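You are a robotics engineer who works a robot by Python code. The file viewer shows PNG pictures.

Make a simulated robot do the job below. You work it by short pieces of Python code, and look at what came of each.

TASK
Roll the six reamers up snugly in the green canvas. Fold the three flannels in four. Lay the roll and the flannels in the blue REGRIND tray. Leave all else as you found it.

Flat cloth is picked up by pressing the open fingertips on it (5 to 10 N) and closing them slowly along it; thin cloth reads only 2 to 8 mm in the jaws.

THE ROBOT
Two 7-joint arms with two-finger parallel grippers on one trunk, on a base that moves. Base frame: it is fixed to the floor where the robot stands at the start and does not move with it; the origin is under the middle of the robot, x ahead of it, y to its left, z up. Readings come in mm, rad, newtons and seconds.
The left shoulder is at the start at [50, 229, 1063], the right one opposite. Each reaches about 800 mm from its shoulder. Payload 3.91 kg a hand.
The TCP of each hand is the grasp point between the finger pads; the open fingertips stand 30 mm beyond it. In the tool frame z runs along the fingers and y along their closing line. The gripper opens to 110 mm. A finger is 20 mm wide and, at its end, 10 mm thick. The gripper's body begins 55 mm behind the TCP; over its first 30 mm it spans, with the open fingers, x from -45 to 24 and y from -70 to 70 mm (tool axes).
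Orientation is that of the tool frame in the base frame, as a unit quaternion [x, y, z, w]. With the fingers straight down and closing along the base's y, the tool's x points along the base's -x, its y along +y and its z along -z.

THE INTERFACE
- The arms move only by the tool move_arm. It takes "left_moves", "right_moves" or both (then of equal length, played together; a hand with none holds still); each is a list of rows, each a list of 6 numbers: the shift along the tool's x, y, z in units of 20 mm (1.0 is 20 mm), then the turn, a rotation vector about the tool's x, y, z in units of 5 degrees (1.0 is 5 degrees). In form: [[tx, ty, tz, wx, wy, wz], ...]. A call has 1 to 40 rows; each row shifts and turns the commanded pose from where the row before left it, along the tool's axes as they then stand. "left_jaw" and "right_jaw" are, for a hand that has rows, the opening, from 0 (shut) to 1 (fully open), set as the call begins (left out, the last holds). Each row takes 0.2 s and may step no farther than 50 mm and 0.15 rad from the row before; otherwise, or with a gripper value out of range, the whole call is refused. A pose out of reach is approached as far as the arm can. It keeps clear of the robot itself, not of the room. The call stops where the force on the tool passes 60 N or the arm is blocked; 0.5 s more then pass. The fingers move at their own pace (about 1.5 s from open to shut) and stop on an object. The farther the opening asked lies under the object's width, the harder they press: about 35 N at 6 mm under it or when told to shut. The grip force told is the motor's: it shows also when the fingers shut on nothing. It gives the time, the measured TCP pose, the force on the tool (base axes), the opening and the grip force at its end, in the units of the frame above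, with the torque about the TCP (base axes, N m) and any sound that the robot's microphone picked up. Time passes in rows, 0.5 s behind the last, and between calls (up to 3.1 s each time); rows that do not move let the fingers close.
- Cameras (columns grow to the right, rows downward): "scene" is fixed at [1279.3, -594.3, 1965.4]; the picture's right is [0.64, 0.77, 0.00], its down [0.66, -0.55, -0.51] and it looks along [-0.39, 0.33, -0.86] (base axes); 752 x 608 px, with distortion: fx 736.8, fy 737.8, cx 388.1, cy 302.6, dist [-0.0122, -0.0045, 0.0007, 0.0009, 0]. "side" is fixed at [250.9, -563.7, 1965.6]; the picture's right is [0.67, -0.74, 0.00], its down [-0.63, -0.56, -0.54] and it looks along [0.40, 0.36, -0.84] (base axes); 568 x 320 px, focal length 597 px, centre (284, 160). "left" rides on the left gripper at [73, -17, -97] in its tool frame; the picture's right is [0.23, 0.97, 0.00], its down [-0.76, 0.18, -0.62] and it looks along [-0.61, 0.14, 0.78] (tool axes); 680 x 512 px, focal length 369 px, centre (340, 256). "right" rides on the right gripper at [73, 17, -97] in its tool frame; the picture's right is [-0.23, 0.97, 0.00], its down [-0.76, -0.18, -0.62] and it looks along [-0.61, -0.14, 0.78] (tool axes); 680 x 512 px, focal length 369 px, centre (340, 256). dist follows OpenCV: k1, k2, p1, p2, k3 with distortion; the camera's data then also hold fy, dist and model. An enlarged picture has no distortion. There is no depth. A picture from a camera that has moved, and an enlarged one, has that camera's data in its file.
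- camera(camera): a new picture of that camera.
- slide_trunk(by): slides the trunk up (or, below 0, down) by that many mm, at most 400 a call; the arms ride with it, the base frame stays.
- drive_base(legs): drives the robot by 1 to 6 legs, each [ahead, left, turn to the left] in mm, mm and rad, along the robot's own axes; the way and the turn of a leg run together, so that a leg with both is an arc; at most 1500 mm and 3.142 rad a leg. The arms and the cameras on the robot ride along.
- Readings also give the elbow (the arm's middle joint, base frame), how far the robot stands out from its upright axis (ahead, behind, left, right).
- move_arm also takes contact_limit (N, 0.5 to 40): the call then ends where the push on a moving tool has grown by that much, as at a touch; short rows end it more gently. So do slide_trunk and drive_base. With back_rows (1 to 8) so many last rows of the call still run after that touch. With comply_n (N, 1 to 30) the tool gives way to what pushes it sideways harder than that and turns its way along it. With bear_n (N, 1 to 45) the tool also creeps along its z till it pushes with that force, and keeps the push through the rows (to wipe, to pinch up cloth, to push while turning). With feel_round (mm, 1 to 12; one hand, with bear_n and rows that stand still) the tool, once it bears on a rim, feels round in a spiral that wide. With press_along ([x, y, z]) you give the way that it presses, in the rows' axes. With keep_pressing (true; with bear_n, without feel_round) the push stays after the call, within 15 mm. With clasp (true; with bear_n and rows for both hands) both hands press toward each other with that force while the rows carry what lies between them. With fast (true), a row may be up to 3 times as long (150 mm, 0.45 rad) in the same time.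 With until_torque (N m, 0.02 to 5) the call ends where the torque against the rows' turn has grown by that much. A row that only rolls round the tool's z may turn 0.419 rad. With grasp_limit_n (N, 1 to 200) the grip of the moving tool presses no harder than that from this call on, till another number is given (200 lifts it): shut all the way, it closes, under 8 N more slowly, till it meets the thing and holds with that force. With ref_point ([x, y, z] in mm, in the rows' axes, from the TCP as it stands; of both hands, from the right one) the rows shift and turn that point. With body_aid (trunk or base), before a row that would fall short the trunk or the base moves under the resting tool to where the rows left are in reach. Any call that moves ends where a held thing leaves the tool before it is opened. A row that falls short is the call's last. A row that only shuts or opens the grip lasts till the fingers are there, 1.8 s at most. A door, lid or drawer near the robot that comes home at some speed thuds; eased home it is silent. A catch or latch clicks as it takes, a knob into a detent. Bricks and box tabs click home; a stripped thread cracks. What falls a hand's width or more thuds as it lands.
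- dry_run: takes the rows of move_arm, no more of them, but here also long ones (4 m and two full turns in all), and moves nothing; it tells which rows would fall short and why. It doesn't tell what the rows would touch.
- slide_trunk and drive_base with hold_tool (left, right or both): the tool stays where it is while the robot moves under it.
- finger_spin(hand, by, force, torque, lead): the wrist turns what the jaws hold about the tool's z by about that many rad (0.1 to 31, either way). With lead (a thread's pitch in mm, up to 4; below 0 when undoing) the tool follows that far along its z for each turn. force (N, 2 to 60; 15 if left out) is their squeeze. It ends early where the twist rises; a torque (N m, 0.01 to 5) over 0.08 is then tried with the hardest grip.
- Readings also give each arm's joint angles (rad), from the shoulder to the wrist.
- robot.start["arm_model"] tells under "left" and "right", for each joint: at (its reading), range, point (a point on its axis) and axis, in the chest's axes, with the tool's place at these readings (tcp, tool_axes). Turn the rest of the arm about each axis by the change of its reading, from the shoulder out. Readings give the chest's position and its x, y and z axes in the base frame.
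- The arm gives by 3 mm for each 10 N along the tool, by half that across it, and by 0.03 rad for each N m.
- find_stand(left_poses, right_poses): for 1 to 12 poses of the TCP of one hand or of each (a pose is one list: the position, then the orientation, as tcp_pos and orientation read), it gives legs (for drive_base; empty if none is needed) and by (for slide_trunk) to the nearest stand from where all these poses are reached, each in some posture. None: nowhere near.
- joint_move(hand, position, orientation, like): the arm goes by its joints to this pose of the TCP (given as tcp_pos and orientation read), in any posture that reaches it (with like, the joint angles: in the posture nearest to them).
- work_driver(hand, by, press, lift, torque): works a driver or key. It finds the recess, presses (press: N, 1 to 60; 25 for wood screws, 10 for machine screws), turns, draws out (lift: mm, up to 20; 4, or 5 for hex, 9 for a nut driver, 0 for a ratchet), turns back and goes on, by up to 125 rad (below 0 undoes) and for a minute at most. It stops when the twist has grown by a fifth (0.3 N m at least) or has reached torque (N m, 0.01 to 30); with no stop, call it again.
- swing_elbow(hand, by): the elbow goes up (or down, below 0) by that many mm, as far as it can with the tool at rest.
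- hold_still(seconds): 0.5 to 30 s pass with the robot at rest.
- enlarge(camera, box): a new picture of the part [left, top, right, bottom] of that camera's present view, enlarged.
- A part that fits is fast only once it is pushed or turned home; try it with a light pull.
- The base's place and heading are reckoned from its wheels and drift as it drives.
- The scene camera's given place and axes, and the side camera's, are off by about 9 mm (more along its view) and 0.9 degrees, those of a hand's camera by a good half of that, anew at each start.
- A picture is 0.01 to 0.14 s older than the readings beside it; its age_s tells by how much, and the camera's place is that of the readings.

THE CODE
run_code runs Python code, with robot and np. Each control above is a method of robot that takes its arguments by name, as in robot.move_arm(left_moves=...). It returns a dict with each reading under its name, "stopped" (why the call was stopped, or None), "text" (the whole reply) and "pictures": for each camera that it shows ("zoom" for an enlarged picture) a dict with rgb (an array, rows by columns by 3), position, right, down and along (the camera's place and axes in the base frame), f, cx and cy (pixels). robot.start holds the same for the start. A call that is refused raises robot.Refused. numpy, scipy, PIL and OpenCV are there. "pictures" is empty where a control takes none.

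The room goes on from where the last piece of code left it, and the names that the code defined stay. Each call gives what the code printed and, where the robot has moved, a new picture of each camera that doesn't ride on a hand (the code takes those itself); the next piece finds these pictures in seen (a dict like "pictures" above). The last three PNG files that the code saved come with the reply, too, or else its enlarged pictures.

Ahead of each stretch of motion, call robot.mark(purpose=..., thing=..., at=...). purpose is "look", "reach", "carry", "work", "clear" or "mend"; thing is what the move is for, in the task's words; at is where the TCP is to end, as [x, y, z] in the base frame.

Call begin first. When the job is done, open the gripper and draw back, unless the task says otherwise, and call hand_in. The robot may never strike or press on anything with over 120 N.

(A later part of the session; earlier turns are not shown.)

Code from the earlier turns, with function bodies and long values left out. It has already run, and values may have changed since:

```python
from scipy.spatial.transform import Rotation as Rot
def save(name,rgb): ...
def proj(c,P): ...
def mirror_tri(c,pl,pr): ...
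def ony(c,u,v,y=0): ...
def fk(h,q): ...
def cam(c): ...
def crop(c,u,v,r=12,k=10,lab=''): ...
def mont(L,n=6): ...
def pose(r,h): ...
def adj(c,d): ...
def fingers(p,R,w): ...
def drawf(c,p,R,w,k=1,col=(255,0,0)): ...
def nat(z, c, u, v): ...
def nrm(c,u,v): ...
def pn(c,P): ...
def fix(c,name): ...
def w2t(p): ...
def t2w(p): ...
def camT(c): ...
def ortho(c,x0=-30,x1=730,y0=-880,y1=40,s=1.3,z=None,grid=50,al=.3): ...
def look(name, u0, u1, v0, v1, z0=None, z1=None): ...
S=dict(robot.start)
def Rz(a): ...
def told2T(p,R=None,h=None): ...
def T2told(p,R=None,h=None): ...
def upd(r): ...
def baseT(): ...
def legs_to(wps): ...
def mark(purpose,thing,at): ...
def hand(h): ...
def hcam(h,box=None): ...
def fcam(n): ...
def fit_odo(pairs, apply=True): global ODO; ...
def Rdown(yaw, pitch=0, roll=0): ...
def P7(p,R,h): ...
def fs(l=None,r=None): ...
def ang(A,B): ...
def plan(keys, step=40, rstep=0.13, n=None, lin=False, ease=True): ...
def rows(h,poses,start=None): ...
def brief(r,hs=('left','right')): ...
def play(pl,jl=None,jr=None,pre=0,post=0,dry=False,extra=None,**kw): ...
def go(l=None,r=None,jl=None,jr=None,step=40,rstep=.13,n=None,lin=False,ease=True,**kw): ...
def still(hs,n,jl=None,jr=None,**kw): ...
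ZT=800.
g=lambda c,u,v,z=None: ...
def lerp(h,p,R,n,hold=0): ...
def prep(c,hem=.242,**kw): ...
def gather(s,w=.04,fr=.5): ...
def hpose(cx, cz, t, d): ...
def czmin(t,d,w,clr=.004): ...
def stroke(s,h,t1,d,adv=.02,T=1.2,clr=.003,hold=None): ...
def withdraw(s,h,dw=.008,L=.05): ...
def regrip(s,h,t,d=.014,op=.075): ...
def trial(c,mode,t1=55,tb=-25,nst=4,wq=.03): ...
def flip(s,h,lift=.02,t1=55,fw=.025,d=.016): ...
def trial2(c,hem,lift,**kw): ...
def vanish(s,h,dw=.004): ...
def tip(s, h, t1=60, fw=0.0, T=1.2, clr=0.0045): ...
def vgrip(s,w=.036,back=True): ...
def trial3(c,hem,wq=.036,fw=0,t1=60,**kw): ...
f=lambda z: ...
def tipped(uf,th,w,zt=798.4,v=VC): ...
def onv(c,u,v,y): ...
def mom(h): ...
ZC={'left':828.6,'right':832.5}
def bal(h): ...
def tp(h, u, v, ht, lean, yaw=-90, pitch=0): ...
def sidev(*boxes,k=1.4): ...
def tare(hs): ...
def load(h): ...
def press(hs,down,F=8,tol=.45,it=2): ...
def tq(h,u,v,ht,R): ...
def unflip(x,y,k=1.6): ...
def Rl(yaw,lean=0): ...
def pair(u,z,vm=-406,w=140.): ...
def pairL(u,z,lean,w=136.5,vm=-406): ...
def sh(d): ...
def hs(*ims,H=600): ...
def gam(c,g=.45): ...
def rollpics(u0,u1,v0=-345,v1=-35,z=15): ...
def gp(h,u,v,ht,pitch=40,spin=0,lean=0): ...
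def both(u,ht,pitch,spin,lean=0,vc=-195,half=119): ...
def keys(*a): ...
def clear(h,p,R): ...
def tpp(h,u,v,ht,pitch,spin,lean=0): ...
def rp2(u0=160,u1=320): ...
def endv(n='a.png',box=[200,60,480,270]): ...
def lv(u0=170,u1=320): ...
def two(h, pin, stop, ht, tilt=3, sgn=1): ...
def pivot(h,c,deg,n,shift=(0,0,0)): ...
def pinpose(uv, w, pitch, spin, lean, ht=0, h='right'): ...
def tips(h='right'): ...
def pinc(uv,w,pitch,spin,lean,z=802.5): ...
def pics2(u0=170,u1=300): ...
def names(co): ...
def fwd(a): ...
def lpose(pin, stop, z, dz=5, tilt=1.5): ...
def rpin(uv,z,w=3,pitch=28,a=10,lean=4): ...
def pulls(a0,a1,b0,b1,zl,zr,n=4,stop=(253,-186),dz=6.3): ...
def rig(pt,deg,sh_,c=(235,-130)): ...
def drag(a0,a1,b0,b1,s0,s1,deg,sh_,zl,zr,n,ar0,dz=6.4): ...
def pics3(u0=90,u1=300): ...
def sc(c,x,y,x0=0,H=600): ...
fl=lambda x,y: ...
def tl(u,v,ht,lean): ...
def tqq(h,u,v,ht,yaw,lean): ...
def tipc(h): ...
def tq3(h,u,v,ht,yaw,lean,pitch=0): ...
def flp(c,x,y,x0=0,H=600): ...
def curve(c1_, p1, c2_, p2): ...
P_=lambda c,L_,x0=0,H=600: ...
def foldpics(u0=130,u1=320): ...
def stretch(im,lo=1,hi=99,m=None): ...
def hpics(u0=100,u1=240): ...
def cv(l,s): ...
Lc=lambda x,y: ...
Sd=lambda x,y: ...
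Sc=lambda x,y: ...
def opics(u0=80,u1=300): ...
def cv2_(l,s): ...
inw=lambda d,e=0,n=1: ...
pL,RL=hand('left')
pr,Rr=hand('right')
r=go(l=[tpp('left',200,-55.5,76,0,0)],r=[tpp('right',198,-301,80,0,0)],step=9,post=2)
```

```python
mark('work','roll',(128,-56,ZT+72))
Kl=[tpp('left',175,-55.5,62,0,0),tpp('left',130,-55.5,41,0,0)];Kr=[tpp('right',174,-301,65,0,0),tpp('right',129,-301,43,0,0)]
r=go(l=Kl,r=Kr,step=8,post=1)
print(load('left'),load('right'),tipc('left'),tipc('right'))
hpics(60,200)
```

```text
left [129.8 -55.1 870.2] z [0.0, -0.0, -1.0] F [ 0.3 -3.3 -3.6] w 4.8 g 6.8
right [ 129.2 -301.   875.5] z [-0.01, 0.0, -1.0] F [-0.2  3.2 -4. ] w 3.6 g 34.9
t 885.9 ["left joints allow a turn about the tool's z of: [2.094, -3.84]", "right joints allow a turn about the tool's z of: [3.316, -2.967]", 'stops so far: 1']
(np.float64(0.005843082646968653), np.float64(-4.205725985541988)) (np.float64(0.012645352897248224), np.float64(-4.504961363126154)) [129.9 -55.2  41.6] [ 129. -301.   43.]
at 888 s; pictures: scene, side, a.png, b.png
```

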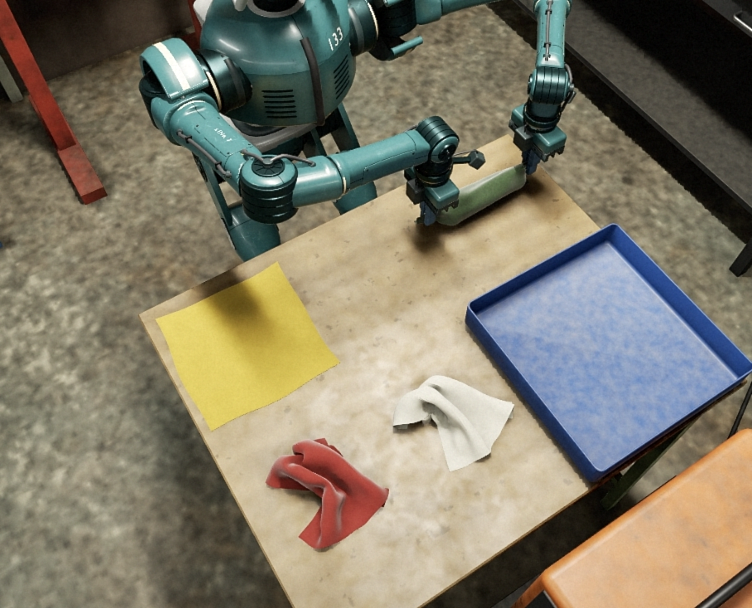

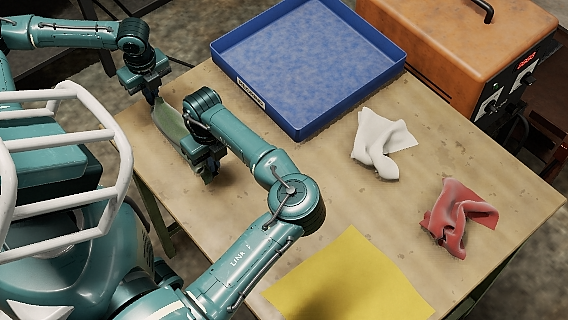

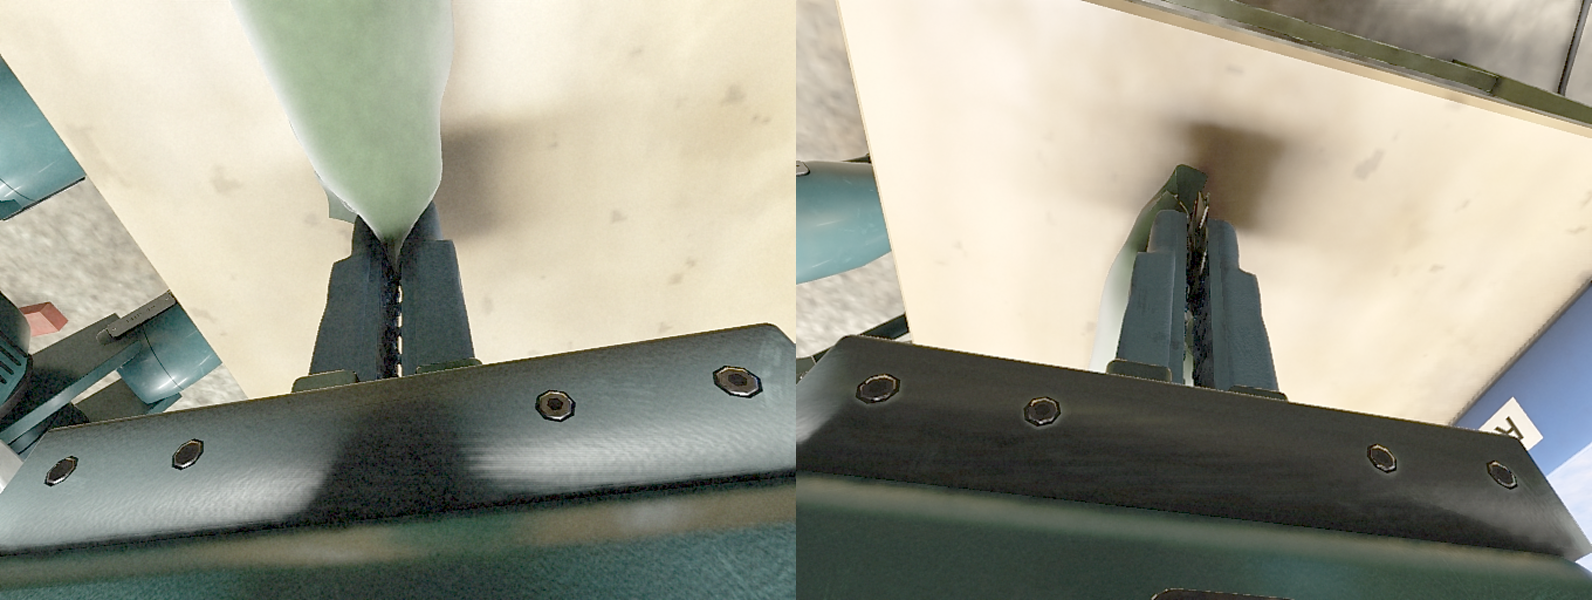

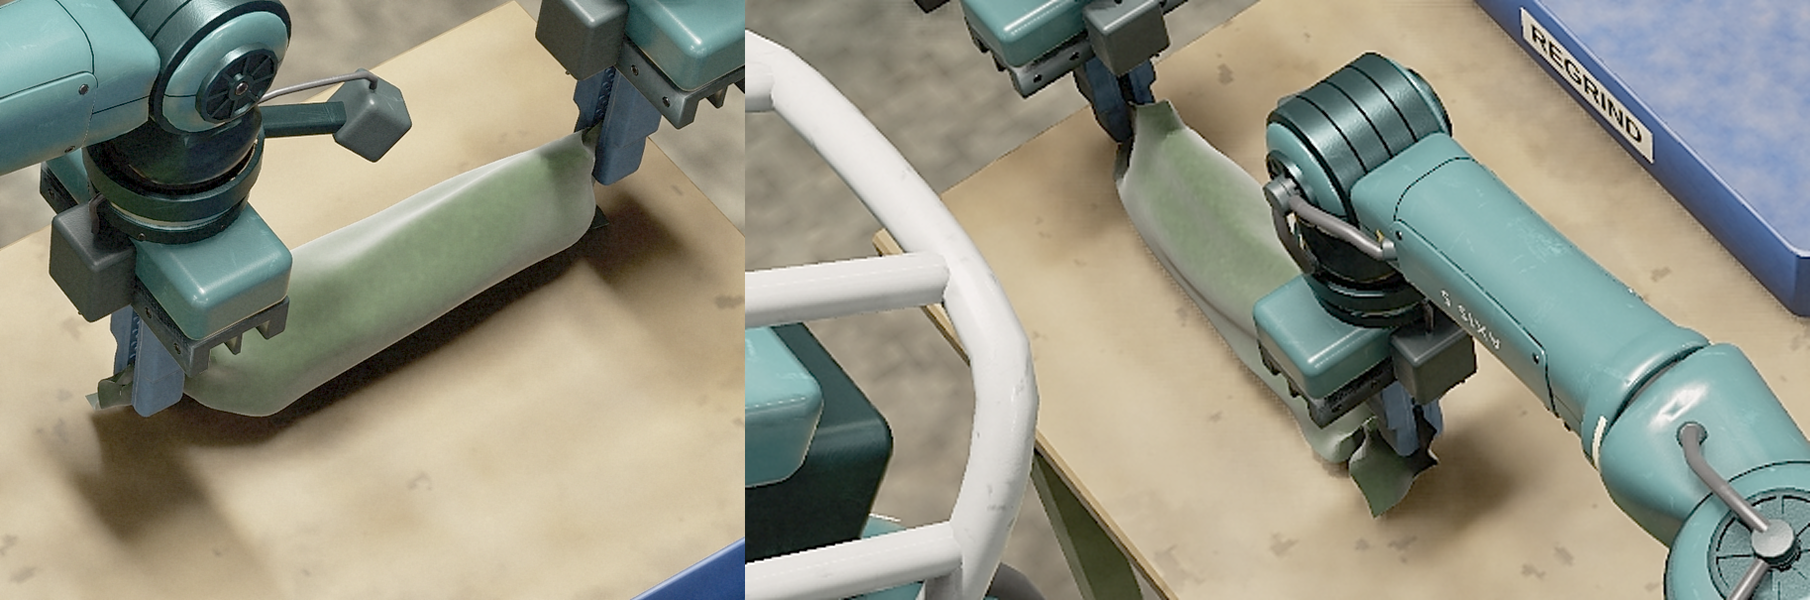

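```python
mark('work','roll',(98,-56,ZT+45))
Kl=[tpp('left',108,-55.5,29,0,0),tpp('left',98,-56,20,0,0)];Kr=[tpp('right',108,-301,30,0,0),tpp('right',98,-300.5,21,0,0)]
r=go(l=Kl,r=Kr,step=6,post=1)
print(load('left'),load('right'),tipc('left'),tipc('right'))
hpics(40,170)
```

```text
left [ 98.8 -55.4 849.8] z [-0.0, 0.0, -1.0] F [ 1.4 -0.6  0.5] w 4.8 g 7.3
right [  97.8 -301.2  854.4] z [0.01, 0.0, -1.0] F [ 0.7  1.1 -0.6] w 3.6 g 34.8
t 889.9 ["left joints allow a turn about the tool's z of: [2.094, -3.84]", "right joints allow a turn about the tool's z of: [3.142, -3.142]", 'stops so far: 1']
(np.float64(0.00101807944176735), np.float64(-0.09539183437825349)) (np.float64(0.03843801919894083), np.float64(-1.1096021608824262)) [ 98.7 -55.3  21.2] [  98.  -301.1   21.9]
at 890 s; pictures: scene, side, a.png, b.png
```

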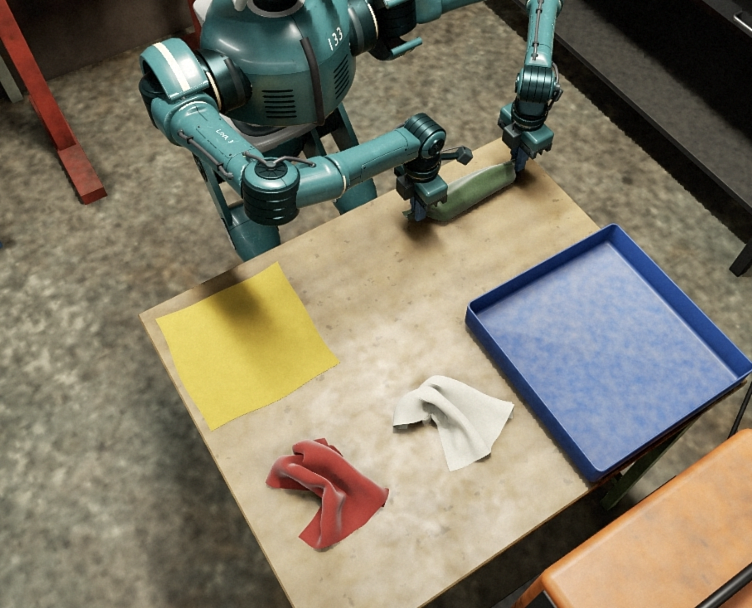

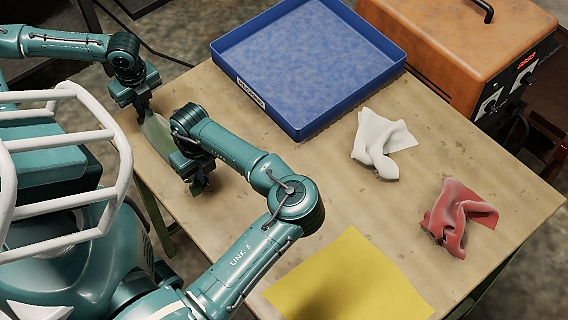

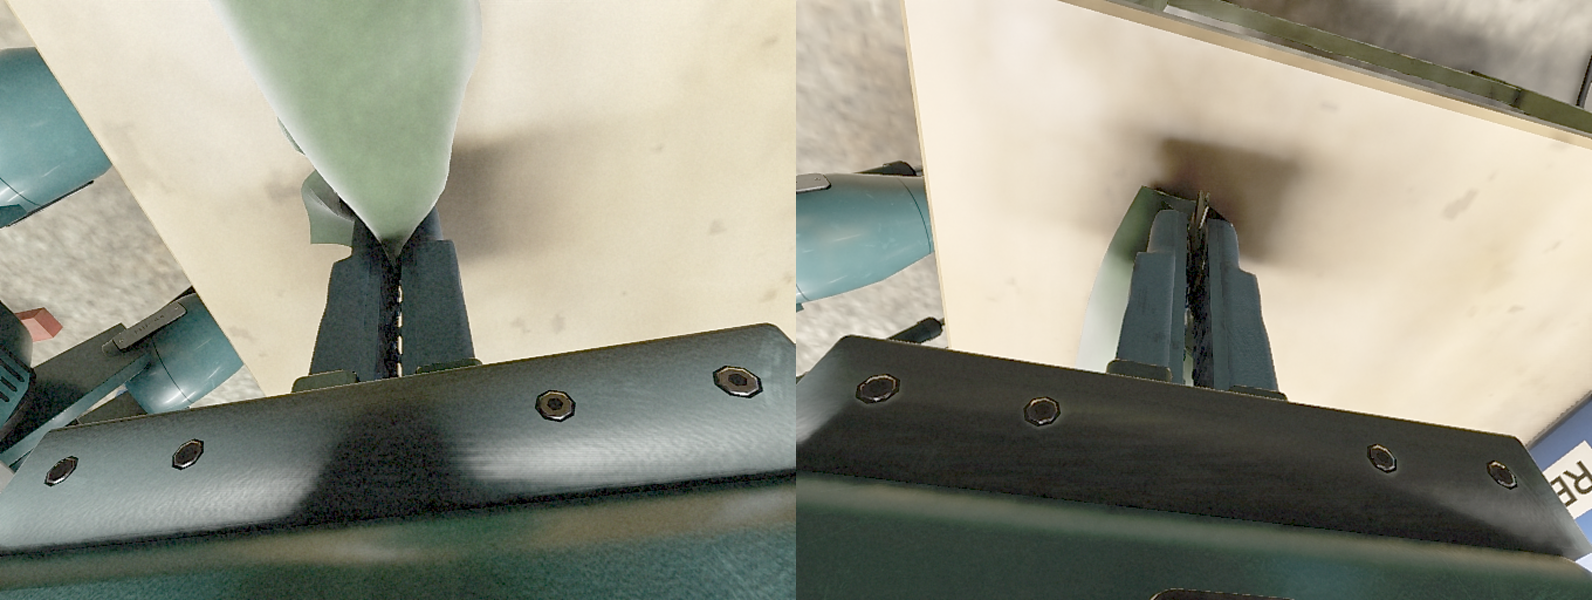

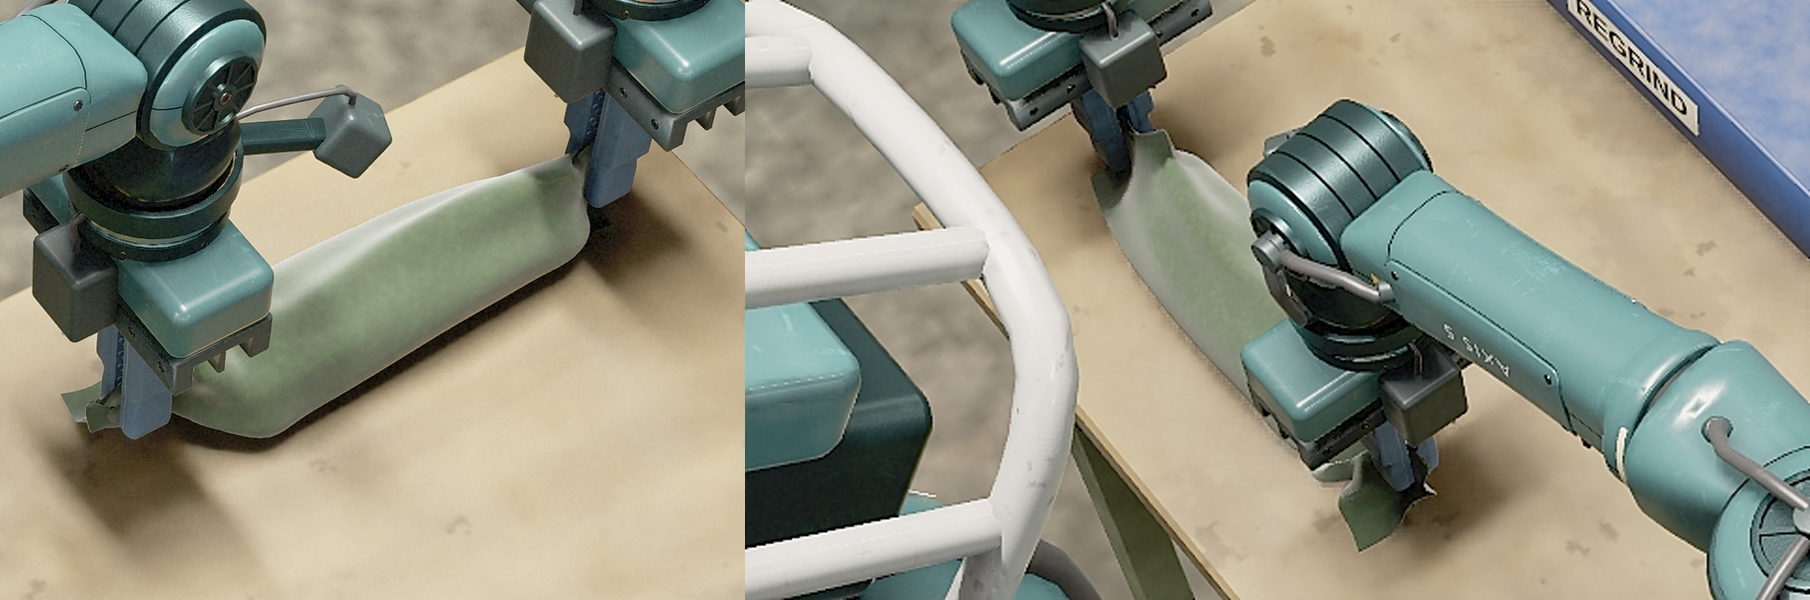

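```python
mark('clear','roll',(104,-45,ZT+110))
r=go(l=[tpp('left',103,-56,14,0,0)],r=[tpp('right',103,-300,14,0,0)],n=2)
r=still(['left','right'],3,jl=40,jr=40)
r=go(l=[tpp('left',103,-50,35,0,0),tpp('left',105,-45,90,0,0)],r=[tpp('right',103,-306,35,0,0),tpp('right',105,-325,90,0,0)],step=[12,25])
cl=hcam('left');cr=hcam('right')
c1=look('scene',40,180,-345,-20);c2=look('side',40,180,-345,-20)
save('a.png',hs(gam(hcam('right',[130,0,480,260]),.5),gam(hcam('left',[150,40,500,330]),.42)))
save('b.png',hs(gam(c1,.6),gam(c2,.6)))
save('c.png',np.vstack([gam({'rgb':ortho(c,40,170,-350,-10,4,ZT+z,10,.12)},.55) for c,z in((c1,15),(c2,15))]))
```

```text
left [102.2 -56.3 842. ] z [0.0, 0.0, -1.0] F [ 0.9 -0.1  0.2] w 4.8 g 6.4
right [ 102.7 -300.2  846.5] z [0.0, -0.0, -1.0] F [0.2 0.6 0.3] w 3.6 g 35.0
t 891.2 ["left joints allow a turn about the tool's z of: [2.094, -3.84]", "right joints allow a turn about the tool's z of: [2.967, -2.967]", 'stops so far: 1']
left [102.2 -56.3 841.9] z [0.0, 0.0, -1.0] F [0.3 0.5 0.6] w 39.9 g 0.0
right [ 102.8 -300.   845.5] z [0.0, -0.0, -1.0] F [-0.3 -0.3  0. ] w 39.6 g 0.1
t 892.3 ["left joints allow a turn about the tool's z of: [2.094, -3.84]", "right joints allow a turn about the tool's z of: [2.967, -2.967]", 'stops so far: 1']
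left [105.  -44.4 918.9] z [0.0, -0.0, -1.0] F [0.5 0.5 0.2] w 39.9 g 0.0
right [ 105.1 -325.   922.8] z [0.0, -0.0, -1.0] F [-0.6 -0.4  0.1] w 39.6 g 0.1
t 893.9 ["left joints allow a turn about the tool's z of: [2.094, -3.84]", "right joints allow a turn about the tool's z of: [3.491, -2.967]", 'stops so far: 1']
at 896 s; pictures: scene, side, a.png, b.png, c.png
```

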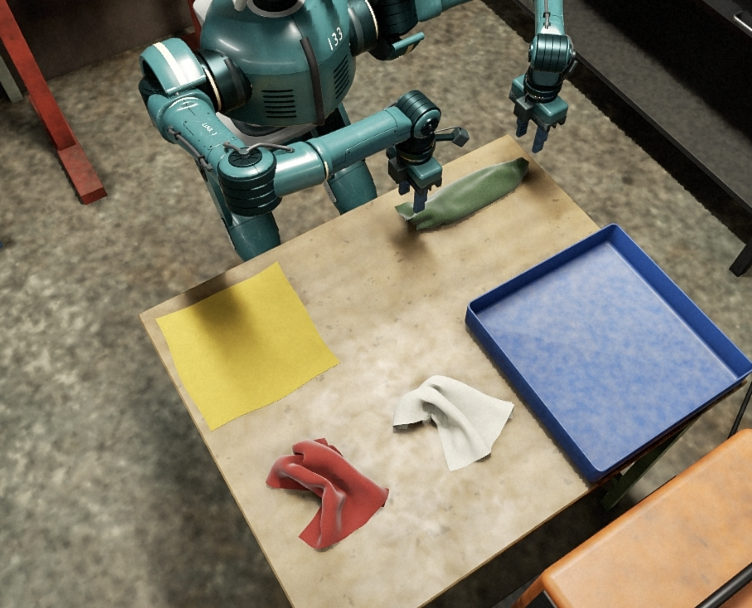

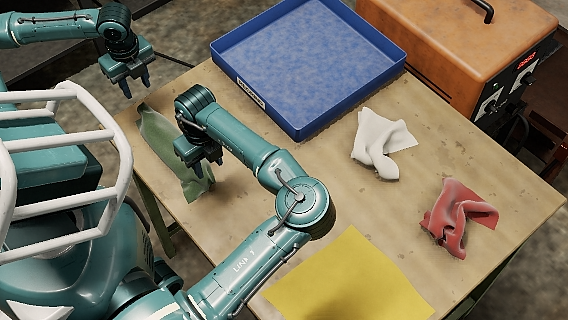

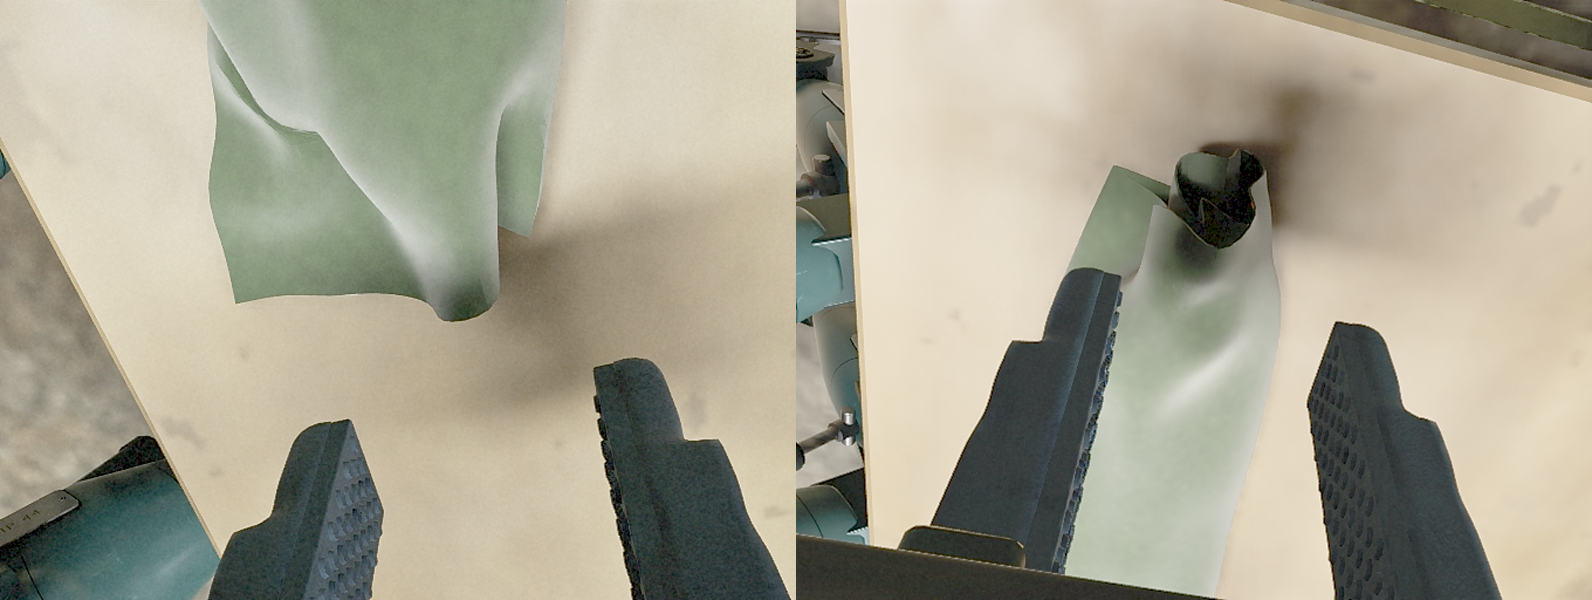

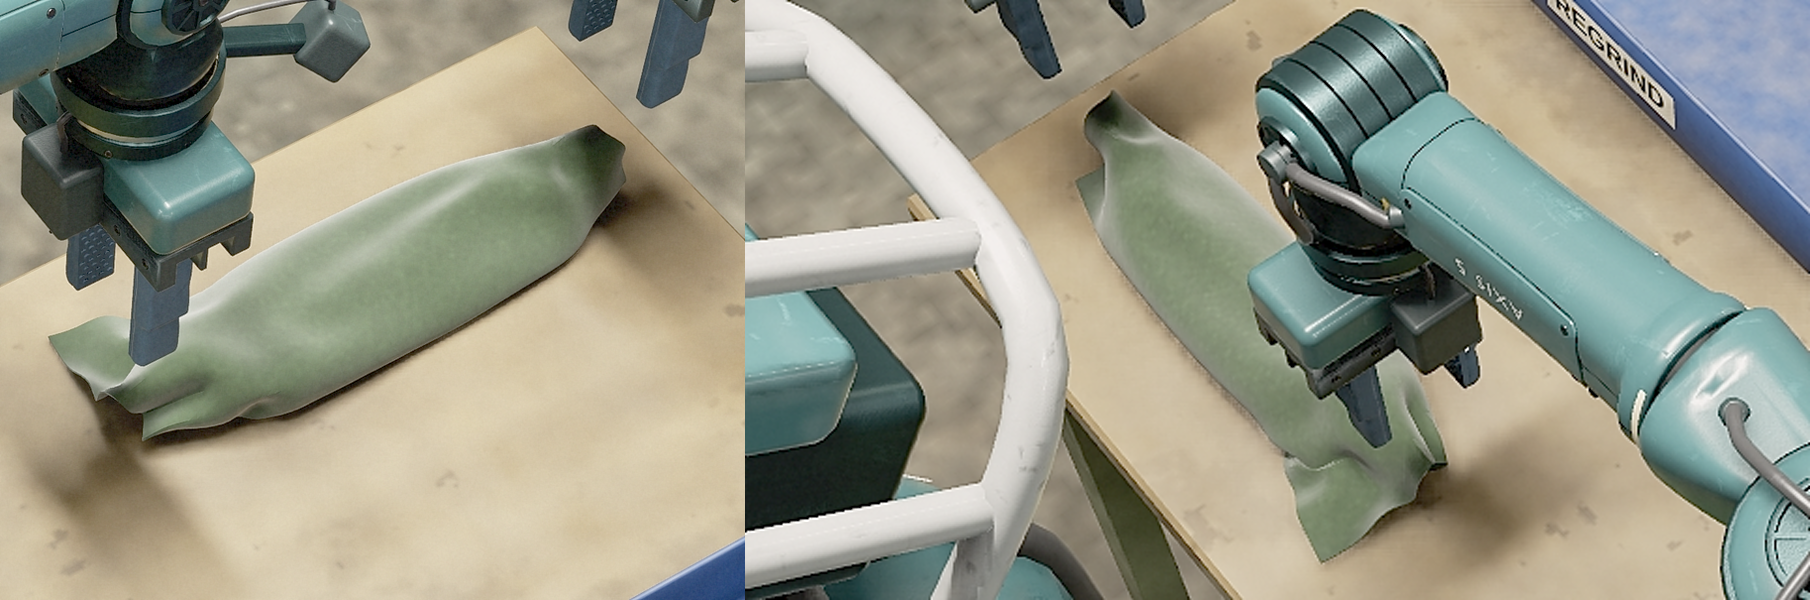

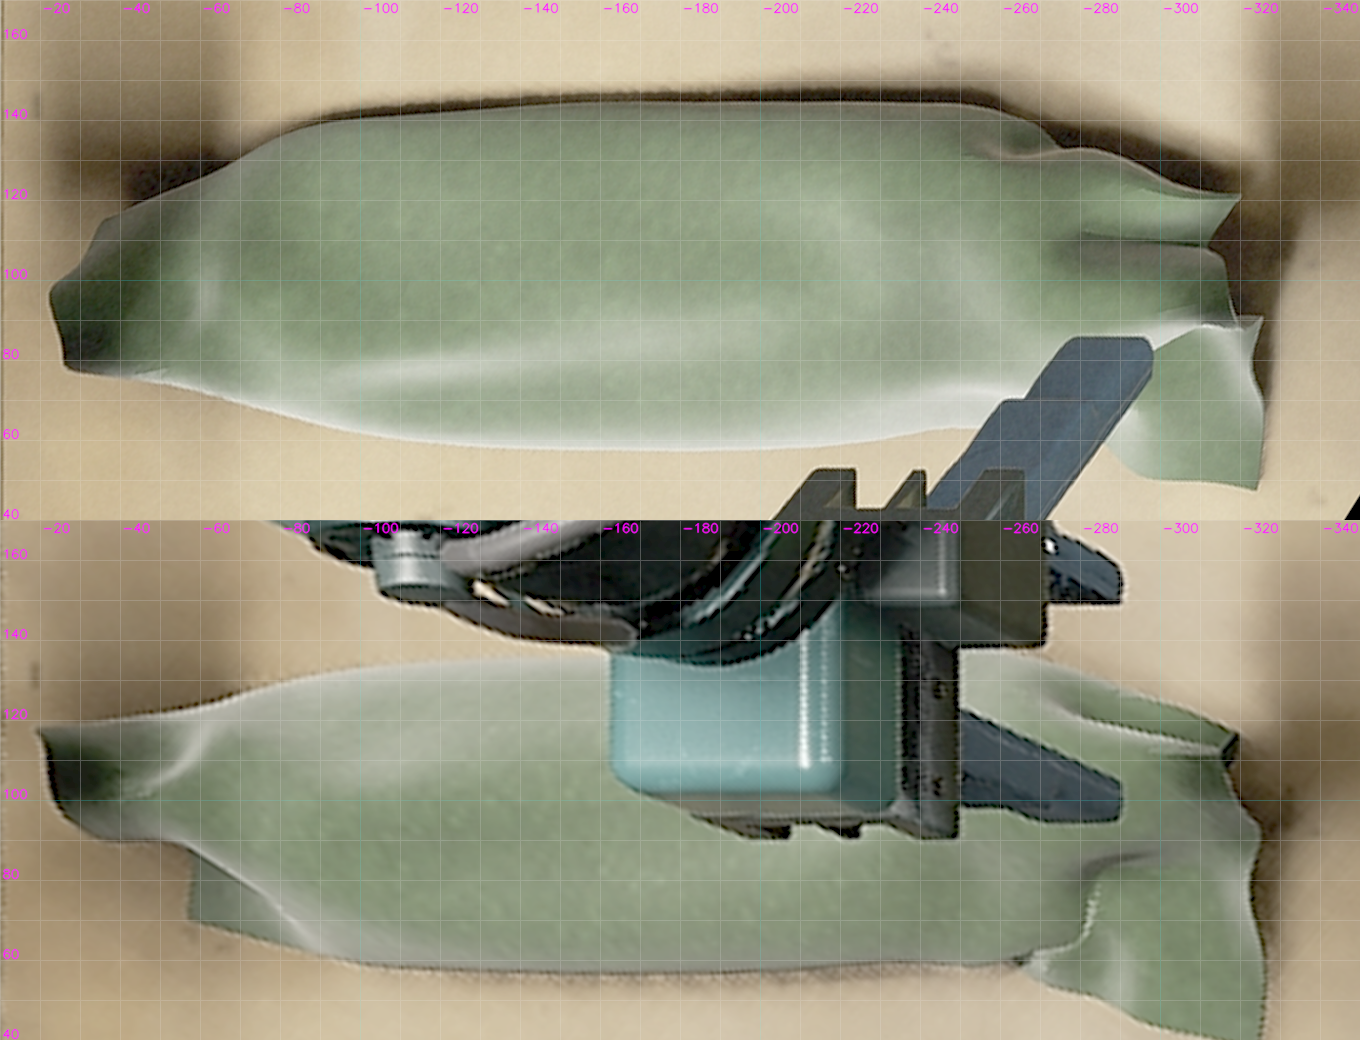

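```python
cw1=look('scene',380,570,-590,-370,ZT,ZT+40);cw2=look('side',380,570,-590,-370,ZT,ZT+40)
cr1=look('scene',365,560,-815,-625,ZT,ZT+40);cr2=look('side',365,560,-815,-625,ZT,ZT+40)
save('a.png',hs(gam(cw1,1.8),gam(cw2,1.8),H=620));save('b.png',hs(gam(cr1,.7),gam(cr2,.7),H=620))
print(S['text'][-1500:] if 'text' in S else S.keys())
```

```text
time_s: 893.9
left_tcp_pos: [637.7, 300.0, 918.9]
left_orientation: [0.743, 0.67, 0.0, 0.001]
left_wrist_force: [0.5, 0.4, 0.2]
left_moment: [-0.04, 0.07, -0.02]
left_gripper_width: 39.9
left_grip_force: 0.0
left_joint angles: [1.96, 1.429, -1.831, 2.121, 1.682, -1.646, -0.888]
left_elbow: [412.1, 497.2, 1083.0]
right_tcp_pos: [607.5, 21.1, 922.8]
right_orientation: [0.743, 0.669, 0.0, 0.001]
right_wrist_force: [-0.6, -0.3, 0.1]
right_moment: [0.05, -0.08, 0.01]
right_gripper_width: 39.6
right_grip_force: 0.1
right_joint angles: [1.819, 0.042, -1.653, 1.705, -1.337, 1.47, 0.08]
right_elbow: [580.2, -277.1, 1138.9]
left joints allow a turn about the tool's z of: [2.094, -3.84]
right joints allow a turn about the tool's z of: [3.491, -2.967]
trunk travel left (down, up): [-284.0, 219.0]
robot x, y, heading: [249.4, -24.1, -0.098]
stands out: [410.0, 300.0, 600.0, 300.0]
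chest position: [251.5, -22.8, 1064.3]
chest axes: [[0.9954, -0.0956, -0.0001], [0.0956, 0.9954, -0.0001], [0.0001, 0.0001, 1.0]]
stops so far: 1
at 900 s; pictures: a.png, b.png
```

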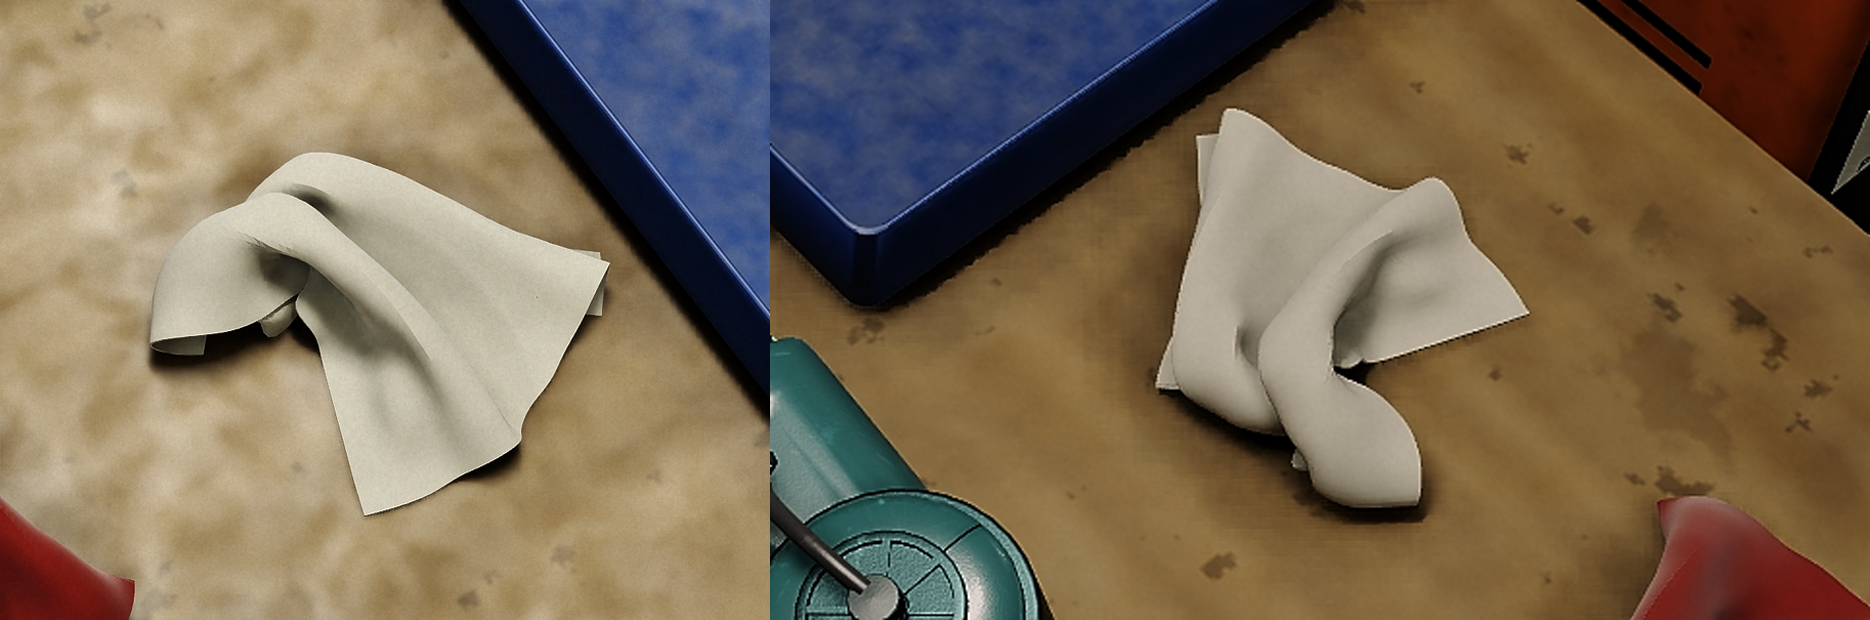

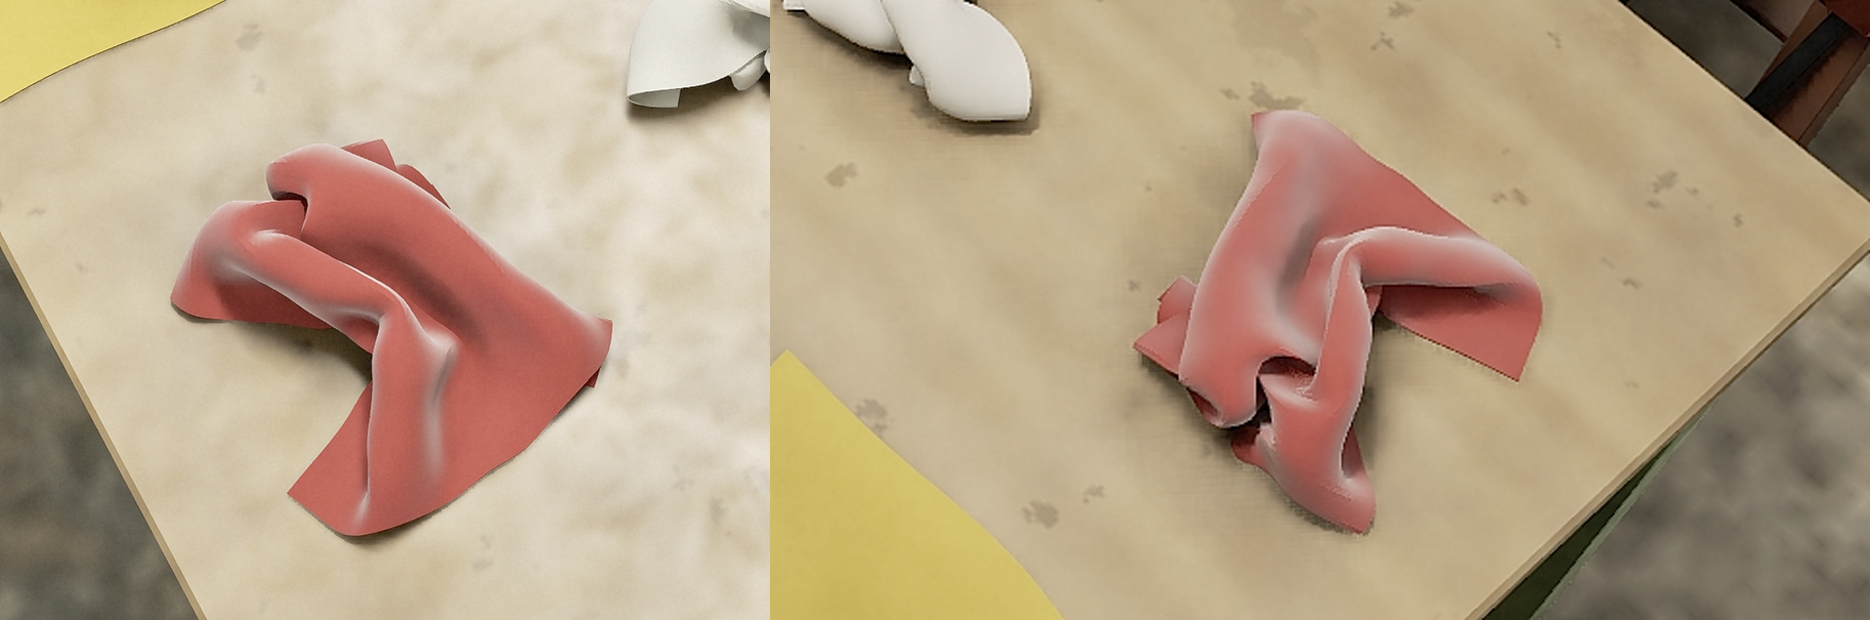

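```python
print(baseT())
def virt(k,B,dz=0):
    b=baseT();Rz=Rot.from_euler('z',b[2]-B[2],degrees=True).as_matrix()
    return [(Rz@(p-[B[0],B[1],0])+[b[0],b[1],-dz],Rz@R) for p,R in k]
def dry(l=None,r=None,B=None,dz=0):
    pl={h:(virt(k,B,dz) if B else k) for h,k in(('left',l),('right',r)) if k}
    return play(pl,dry=True)
```

```text
[-246.  -408.6    0. ]
at 900 s; pictures: none, as the robot has not moved
```

```python
def virt(k,B,dz=0):
    b=baseT();Q=Rz(b[2]-np.radians(B[2]))
    return [(Q@(p-[B[0],B[1],0])+[b[0],b[1],-dz],Q@R) for p,R in k]
def Rg(yaw,fu=0,fv=0):
    # body leans forward by fu and to the left by fv (deg)
    return Rot.from_rotvec(np.radians([-fv,fu,0])).as_matrix()@Rdown(yaw)
def pk(h,u,v,ht,yaw,fu=0,fv=0):
    R=Rg(yaw,fu,fv);return (np.array([u,v,ZC[h]-30+ht+9*abs(R[2,0])+8*abs(R[2,1])])-R@[0,0,30],R)
def chain(B,dz,L,R_):
    # short hops so that the arm keeps its posture
    l=virt(L,B,dz);r=virt(R_,B,dz)
    pl=plan({'left':l,'right':r},step=120,rstep=.4,lin=True,ease=False) if False else {'left':l,'right':r}
    return play(pl,dry=True)
for B,dz in[((-225,-595,0),0),((-225,-595,0),100),((-255,-635,0),0),((-255,-635,0),80),((-285,-700,0),0)]:
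    print('==',B,dz)
    L=[pk('left',150,-500,100,-45),pk('left',100,-600,60,0),pk('left',38,-606,0,0),pk('left',38,-622,0,0,0,4),pk('left',160,-625,110,0,15,4),pk('left',275,-628,15,0,30,4)]
    R_=[pk('right',150,-760,100,-45),pk('right',100,-800,60,0),pk('right',35,-805,0,0),pk('right',35,-789,0,0,0,-4),pk('right',157,-792,110,0,15,-4),pk('right',272,-796,15,0,30,-4)]
    chain(B,dz,L,R_)
```

```text
== (-225, -595, 0) 0
6 rows: left hand would fall short: row 6 (row 6: the arm is stretched; short by 3.0 mm and 0.0 rad; no clear posture reaches the last pose from here; it does with the base 71.0 mm ahead and -71.0 to the left; it does with the tool turned by [-0.035, -0.524, 0.035] rad about the base axes; with body_aid the robot looks for a place from which the rows are in reach)
right hand would fall short: row 3, 4 (row 3: joint 4 at its end (1 is at the shoulder); short by 23.0 mm and 0.0 rad; another posture of the arm reaches the last pose; with body_aid the robot looks for a place from which the rows are in reach)
== (-225, -595, 0) 100
6 rows: left hand would fall short: row 6 (row 6: joint 2 at its end (1 is at the shoulder); short by 18.0 mm and 0.035 rad; no clear posture reaches the last pose from here; it does with the base 100.0 mm ahead and 0.0 to the left; it does with the tool turned by [-0.349, -0.332, 0.209] rad about the base axes; with body_aid the robot looks for a place from which the rows are in reach)
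== (-255, -635, 0) 0
6 rows: left hand would fall short: row 6 (row 6: the arm is stretched; short by 15.0 mm and 0.017 rad; no clear posture reaches the last pose from here; it does with the base 100.0 mm ahead and 0.0 to the left; it does with the tool turned by [-0.035, -0.524, 0.035] rad about the base axes; with body_aid the robot looks for a place from which the rows are in reach)
== (-255, -635, 0) 80
6 rows: left hand would fall short: row 6 (row 6: the arm is stretched; short by 25.0 mm and 0.035 rad; no clear posture reaches the last pose from here; it does with the base 100.0 mm ahead and 0.0 to the left; it does with the tool turned by [-0.035, -0.524, 0.035] rad about the base axes; with body_aid the robot looks for a place from which the rows are in reach)
== (-285, -700, 0) 0
6 rows: left hand would fall short: row 6 (row 6: the arm is stretched; short by 25.0 mm and 0.035 rad; no clear posture reaches the last pose from here; it does with the base 100.0 mm ahead and 0.0 to the left; it does with the tool turned by [-0.035, -0.524, 0.035] rad about the base axes; with body_aid the robot looks for a place from which the rows are in reach)
right hand would fall short: row 6 (row 6: the arm is stretched; short by 15.0 mm and 0.017 rad; no clear posture reaches the last pose from here; it does with the base 100.0 mm ahead and 0.0 to the left; it does with the tool turned by [0.279, -0.384, -0.209] rad about the base axes; with body_aid the robot looks for a place from which the rows are in reach)
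at 900 s; pictures: scene, side
```

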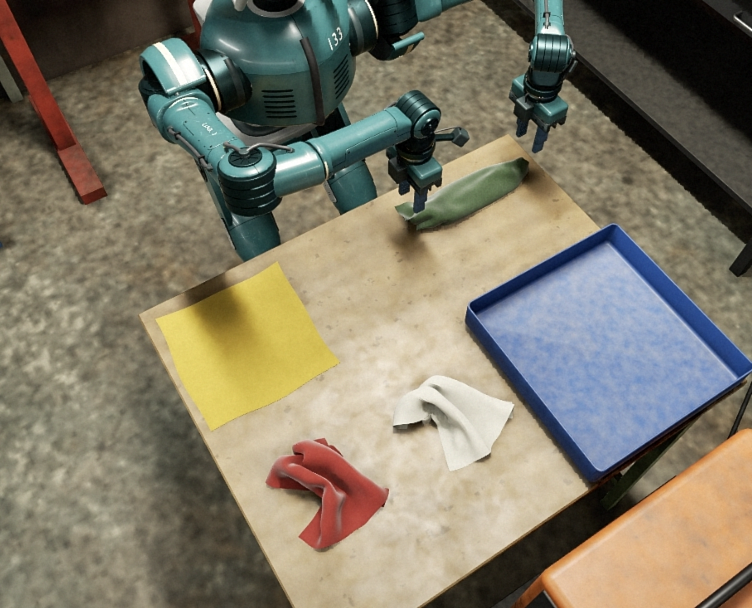

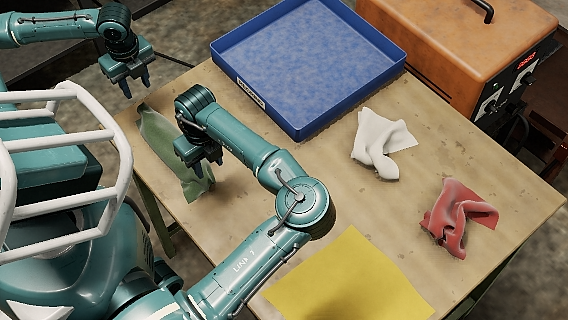

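```python
B=(-250,-612,0)
pre_l=[pk('left',150,-500,100,-45)];pre_r=[pk('right',150,-760,100,-90)]
def tand(v,ht,fv,un,uf,near='left'):
    n=lambda h:pk(h,un,v,ht,0,-10,fv);f_=lambda h:pk(h,uf,v,ht,-180,10,fv)
    return (n('left'),f_('right')) if near=='left' else (f_('left'),n('right'))
for nm,seq,un,uf,near in[('C right->left',[(-800,60,0),(-822,0,0),(-710,100,15),(-600,15,35)],168,270,'left'),
   ('B left->right',[(-620,60,0),(-598,0,0),(-710,100,-15),(-820,15,-30)],168,270,'left'),
   ('B left far',[(-620,60,0),(-598,0,0),(-710,100,-10),(-820,15,-10)],168,270,'right'),
   ('A left far',[(-620,60,0),(-595,0,0),(-705,100,-10),(-818,15,-20)],42,144,'right'),
   ('D left far',[(-800,60,0),(-818,0,0),(-705,100,15),(-595,15,35)],42,144,'right')]:
    print('==',nm)
    K=[tand(*s,un,uf,near) for s in seq]
    chain(B,0,[pk('left',150,-500,100,-45 if near=='left' else -135)]+[k[0] for k in K],[pk('right',200,-780,100,-135 if near=='left' else -45)]+[k[1] for k in K])
```

```text
== C right->left
5 rows: left hand would fall short: row 3 (row 3: joint 2 at its end (1 is at the shoulder); short by 11.0 mm and 0.0 rad; the last pose is in reach with the trunk moved by 150.0 mm; with body_aid the robot looks for a place from which the rows are in reach)
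right hand would fall short: row 5 (row 5: joint 2 at its end (1 is at the shoulder); short by 25.0 mm and 0.052 rad; no clear posture reaches the last pose from here; it does with the base 100.0 mm ahead and 0.0 to the left; it does with the tool turned by [0.349, -0.367, 0.157] rad about the base axes; with body_aid the robot looks for a place from which the rows are in reach)
== B left->right
5 rows: left hand would fall short: row 5 (row 5: joint 2 at its end (1 is at the shoulder); short by 102.0 mm and 0.192 rad; no clear posture reaches the last pose from here; it does with the base 0.0 mm ahead and -450.0 to the left and the trunk moved by -150.0; with body_aid the robot looks for a place from which the rows are in reach)
== B left far
5 rows: left hand would fall short: row 4, 5 (row 4: joint 2 at its end (1 is at the shoulder); short by 33.0 mm and 0.035 rad; no clear posture reaches the last pose from here; it does with the base 0.0 mm ahead and -300.0 to the left; with body_aid the robot looks for a place from which the rows are in reach)
== A left far
5 rows: left hand would fall short: row 5 (row 5: joint 2 at its end (1 is at the shoulder); short by 87.0 mm and 0.105 rad; no clear posture reaches the last pose from here; it does with the base 141.0 mm ahead and -141.0 to the left and the trunk moved by 150.0; with body_aid the robot looks for a place from which the rows are in reach)
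right hand would fall short: row 5 (row 5: joint 4 at its end (1 is at the shoulder); short by 137.0 mm and 0.175 rad; the last pose is in reach with the trunk moved by 50.0 mm; with body_aid the robot looks for a place from which the rows are in reach)
== D left far
5 rows: left hand would fall short: row 3 (row 3: joint 2 at its end (1 is at the shoulder); short by 46.0 mm and 0.0 rad; the last pose is in reach with the trunk moved by 50.0 mm; with body_aid the robot looks for a place from which the rows are in reach)
right hand would fall short: row 2, 3, 4 (row 2: joint 4 at its end (1 is at the shoulder); short by 18.0 mm and 0.087 rad; another posture of the arm reaches the last pose; with body_aid the robot looks for a place from which the rows are in reach)
at 900 s; pictures: scene, side
```

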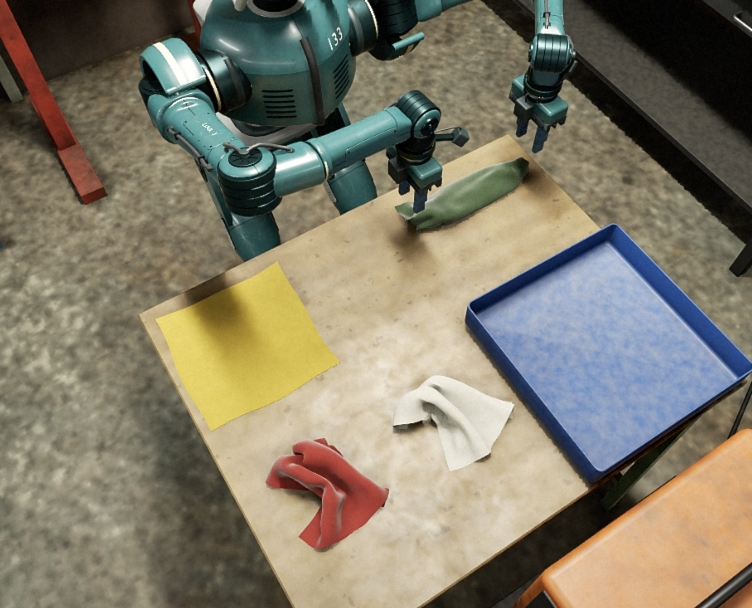

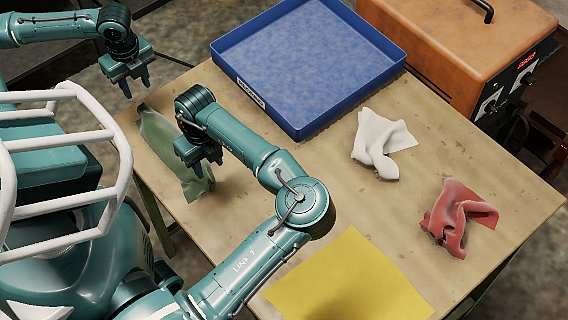

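```python
mark('reach','yellow flannel',(45,-605,ZT+100))
L=legs_to([(-256,-645,0)]);print(L)
r=upd(robot.drive_base(legs=L));print(r['stopped'],baseT())
Kl=[pk('left',100,-450,95,-45),pk('left',62,-604,70,0)];Kr=[pk('right',90,-700,95,-45),pk('right',58,-806,70,0)]
o=go(l=Kl,r=Kr,dry=True)
if 'every row' in o['text']: r=go(l=Kl,r=Kr,jl=38,jr=38)
cl=hcam('left');cr=hcam('right')
save('a.png',hs(gam(cl,1),gam(cr,1)))
save('b.png',np.hstack([ortho(cl,-20,300,-720,-540,3,ZT-1,10,.12),ortho(cr,-20,300,-880,-700,3,ZT+3,10,.12)]))
```

```text
[[-11.215513212954034, -236.3539838139935, -0.010266367426388305]]
None [-254.3 -638.1   -0. ]
14 rows: every row is in reach
left [  62.3 -604.5  898.5] z [-0.0, 0.0, -1.0] F [0.5 0.5 0.6] w 36.9 g 0.1
right [  57.1 -807.2  902.1] z [0.0, 0.0, -1.0] F [-0.4 -0.4 -0.1] w 39.6 g 0.0
t 906.4 ["left joints allow a turn about the tool's z of: [4.712, -2.094]", "right joints allow a turn about the tool's z of: [4.712, -1.222]", 'stops so far: 1']
at 906 s; pictures: scene, side, a.png, b.png
```

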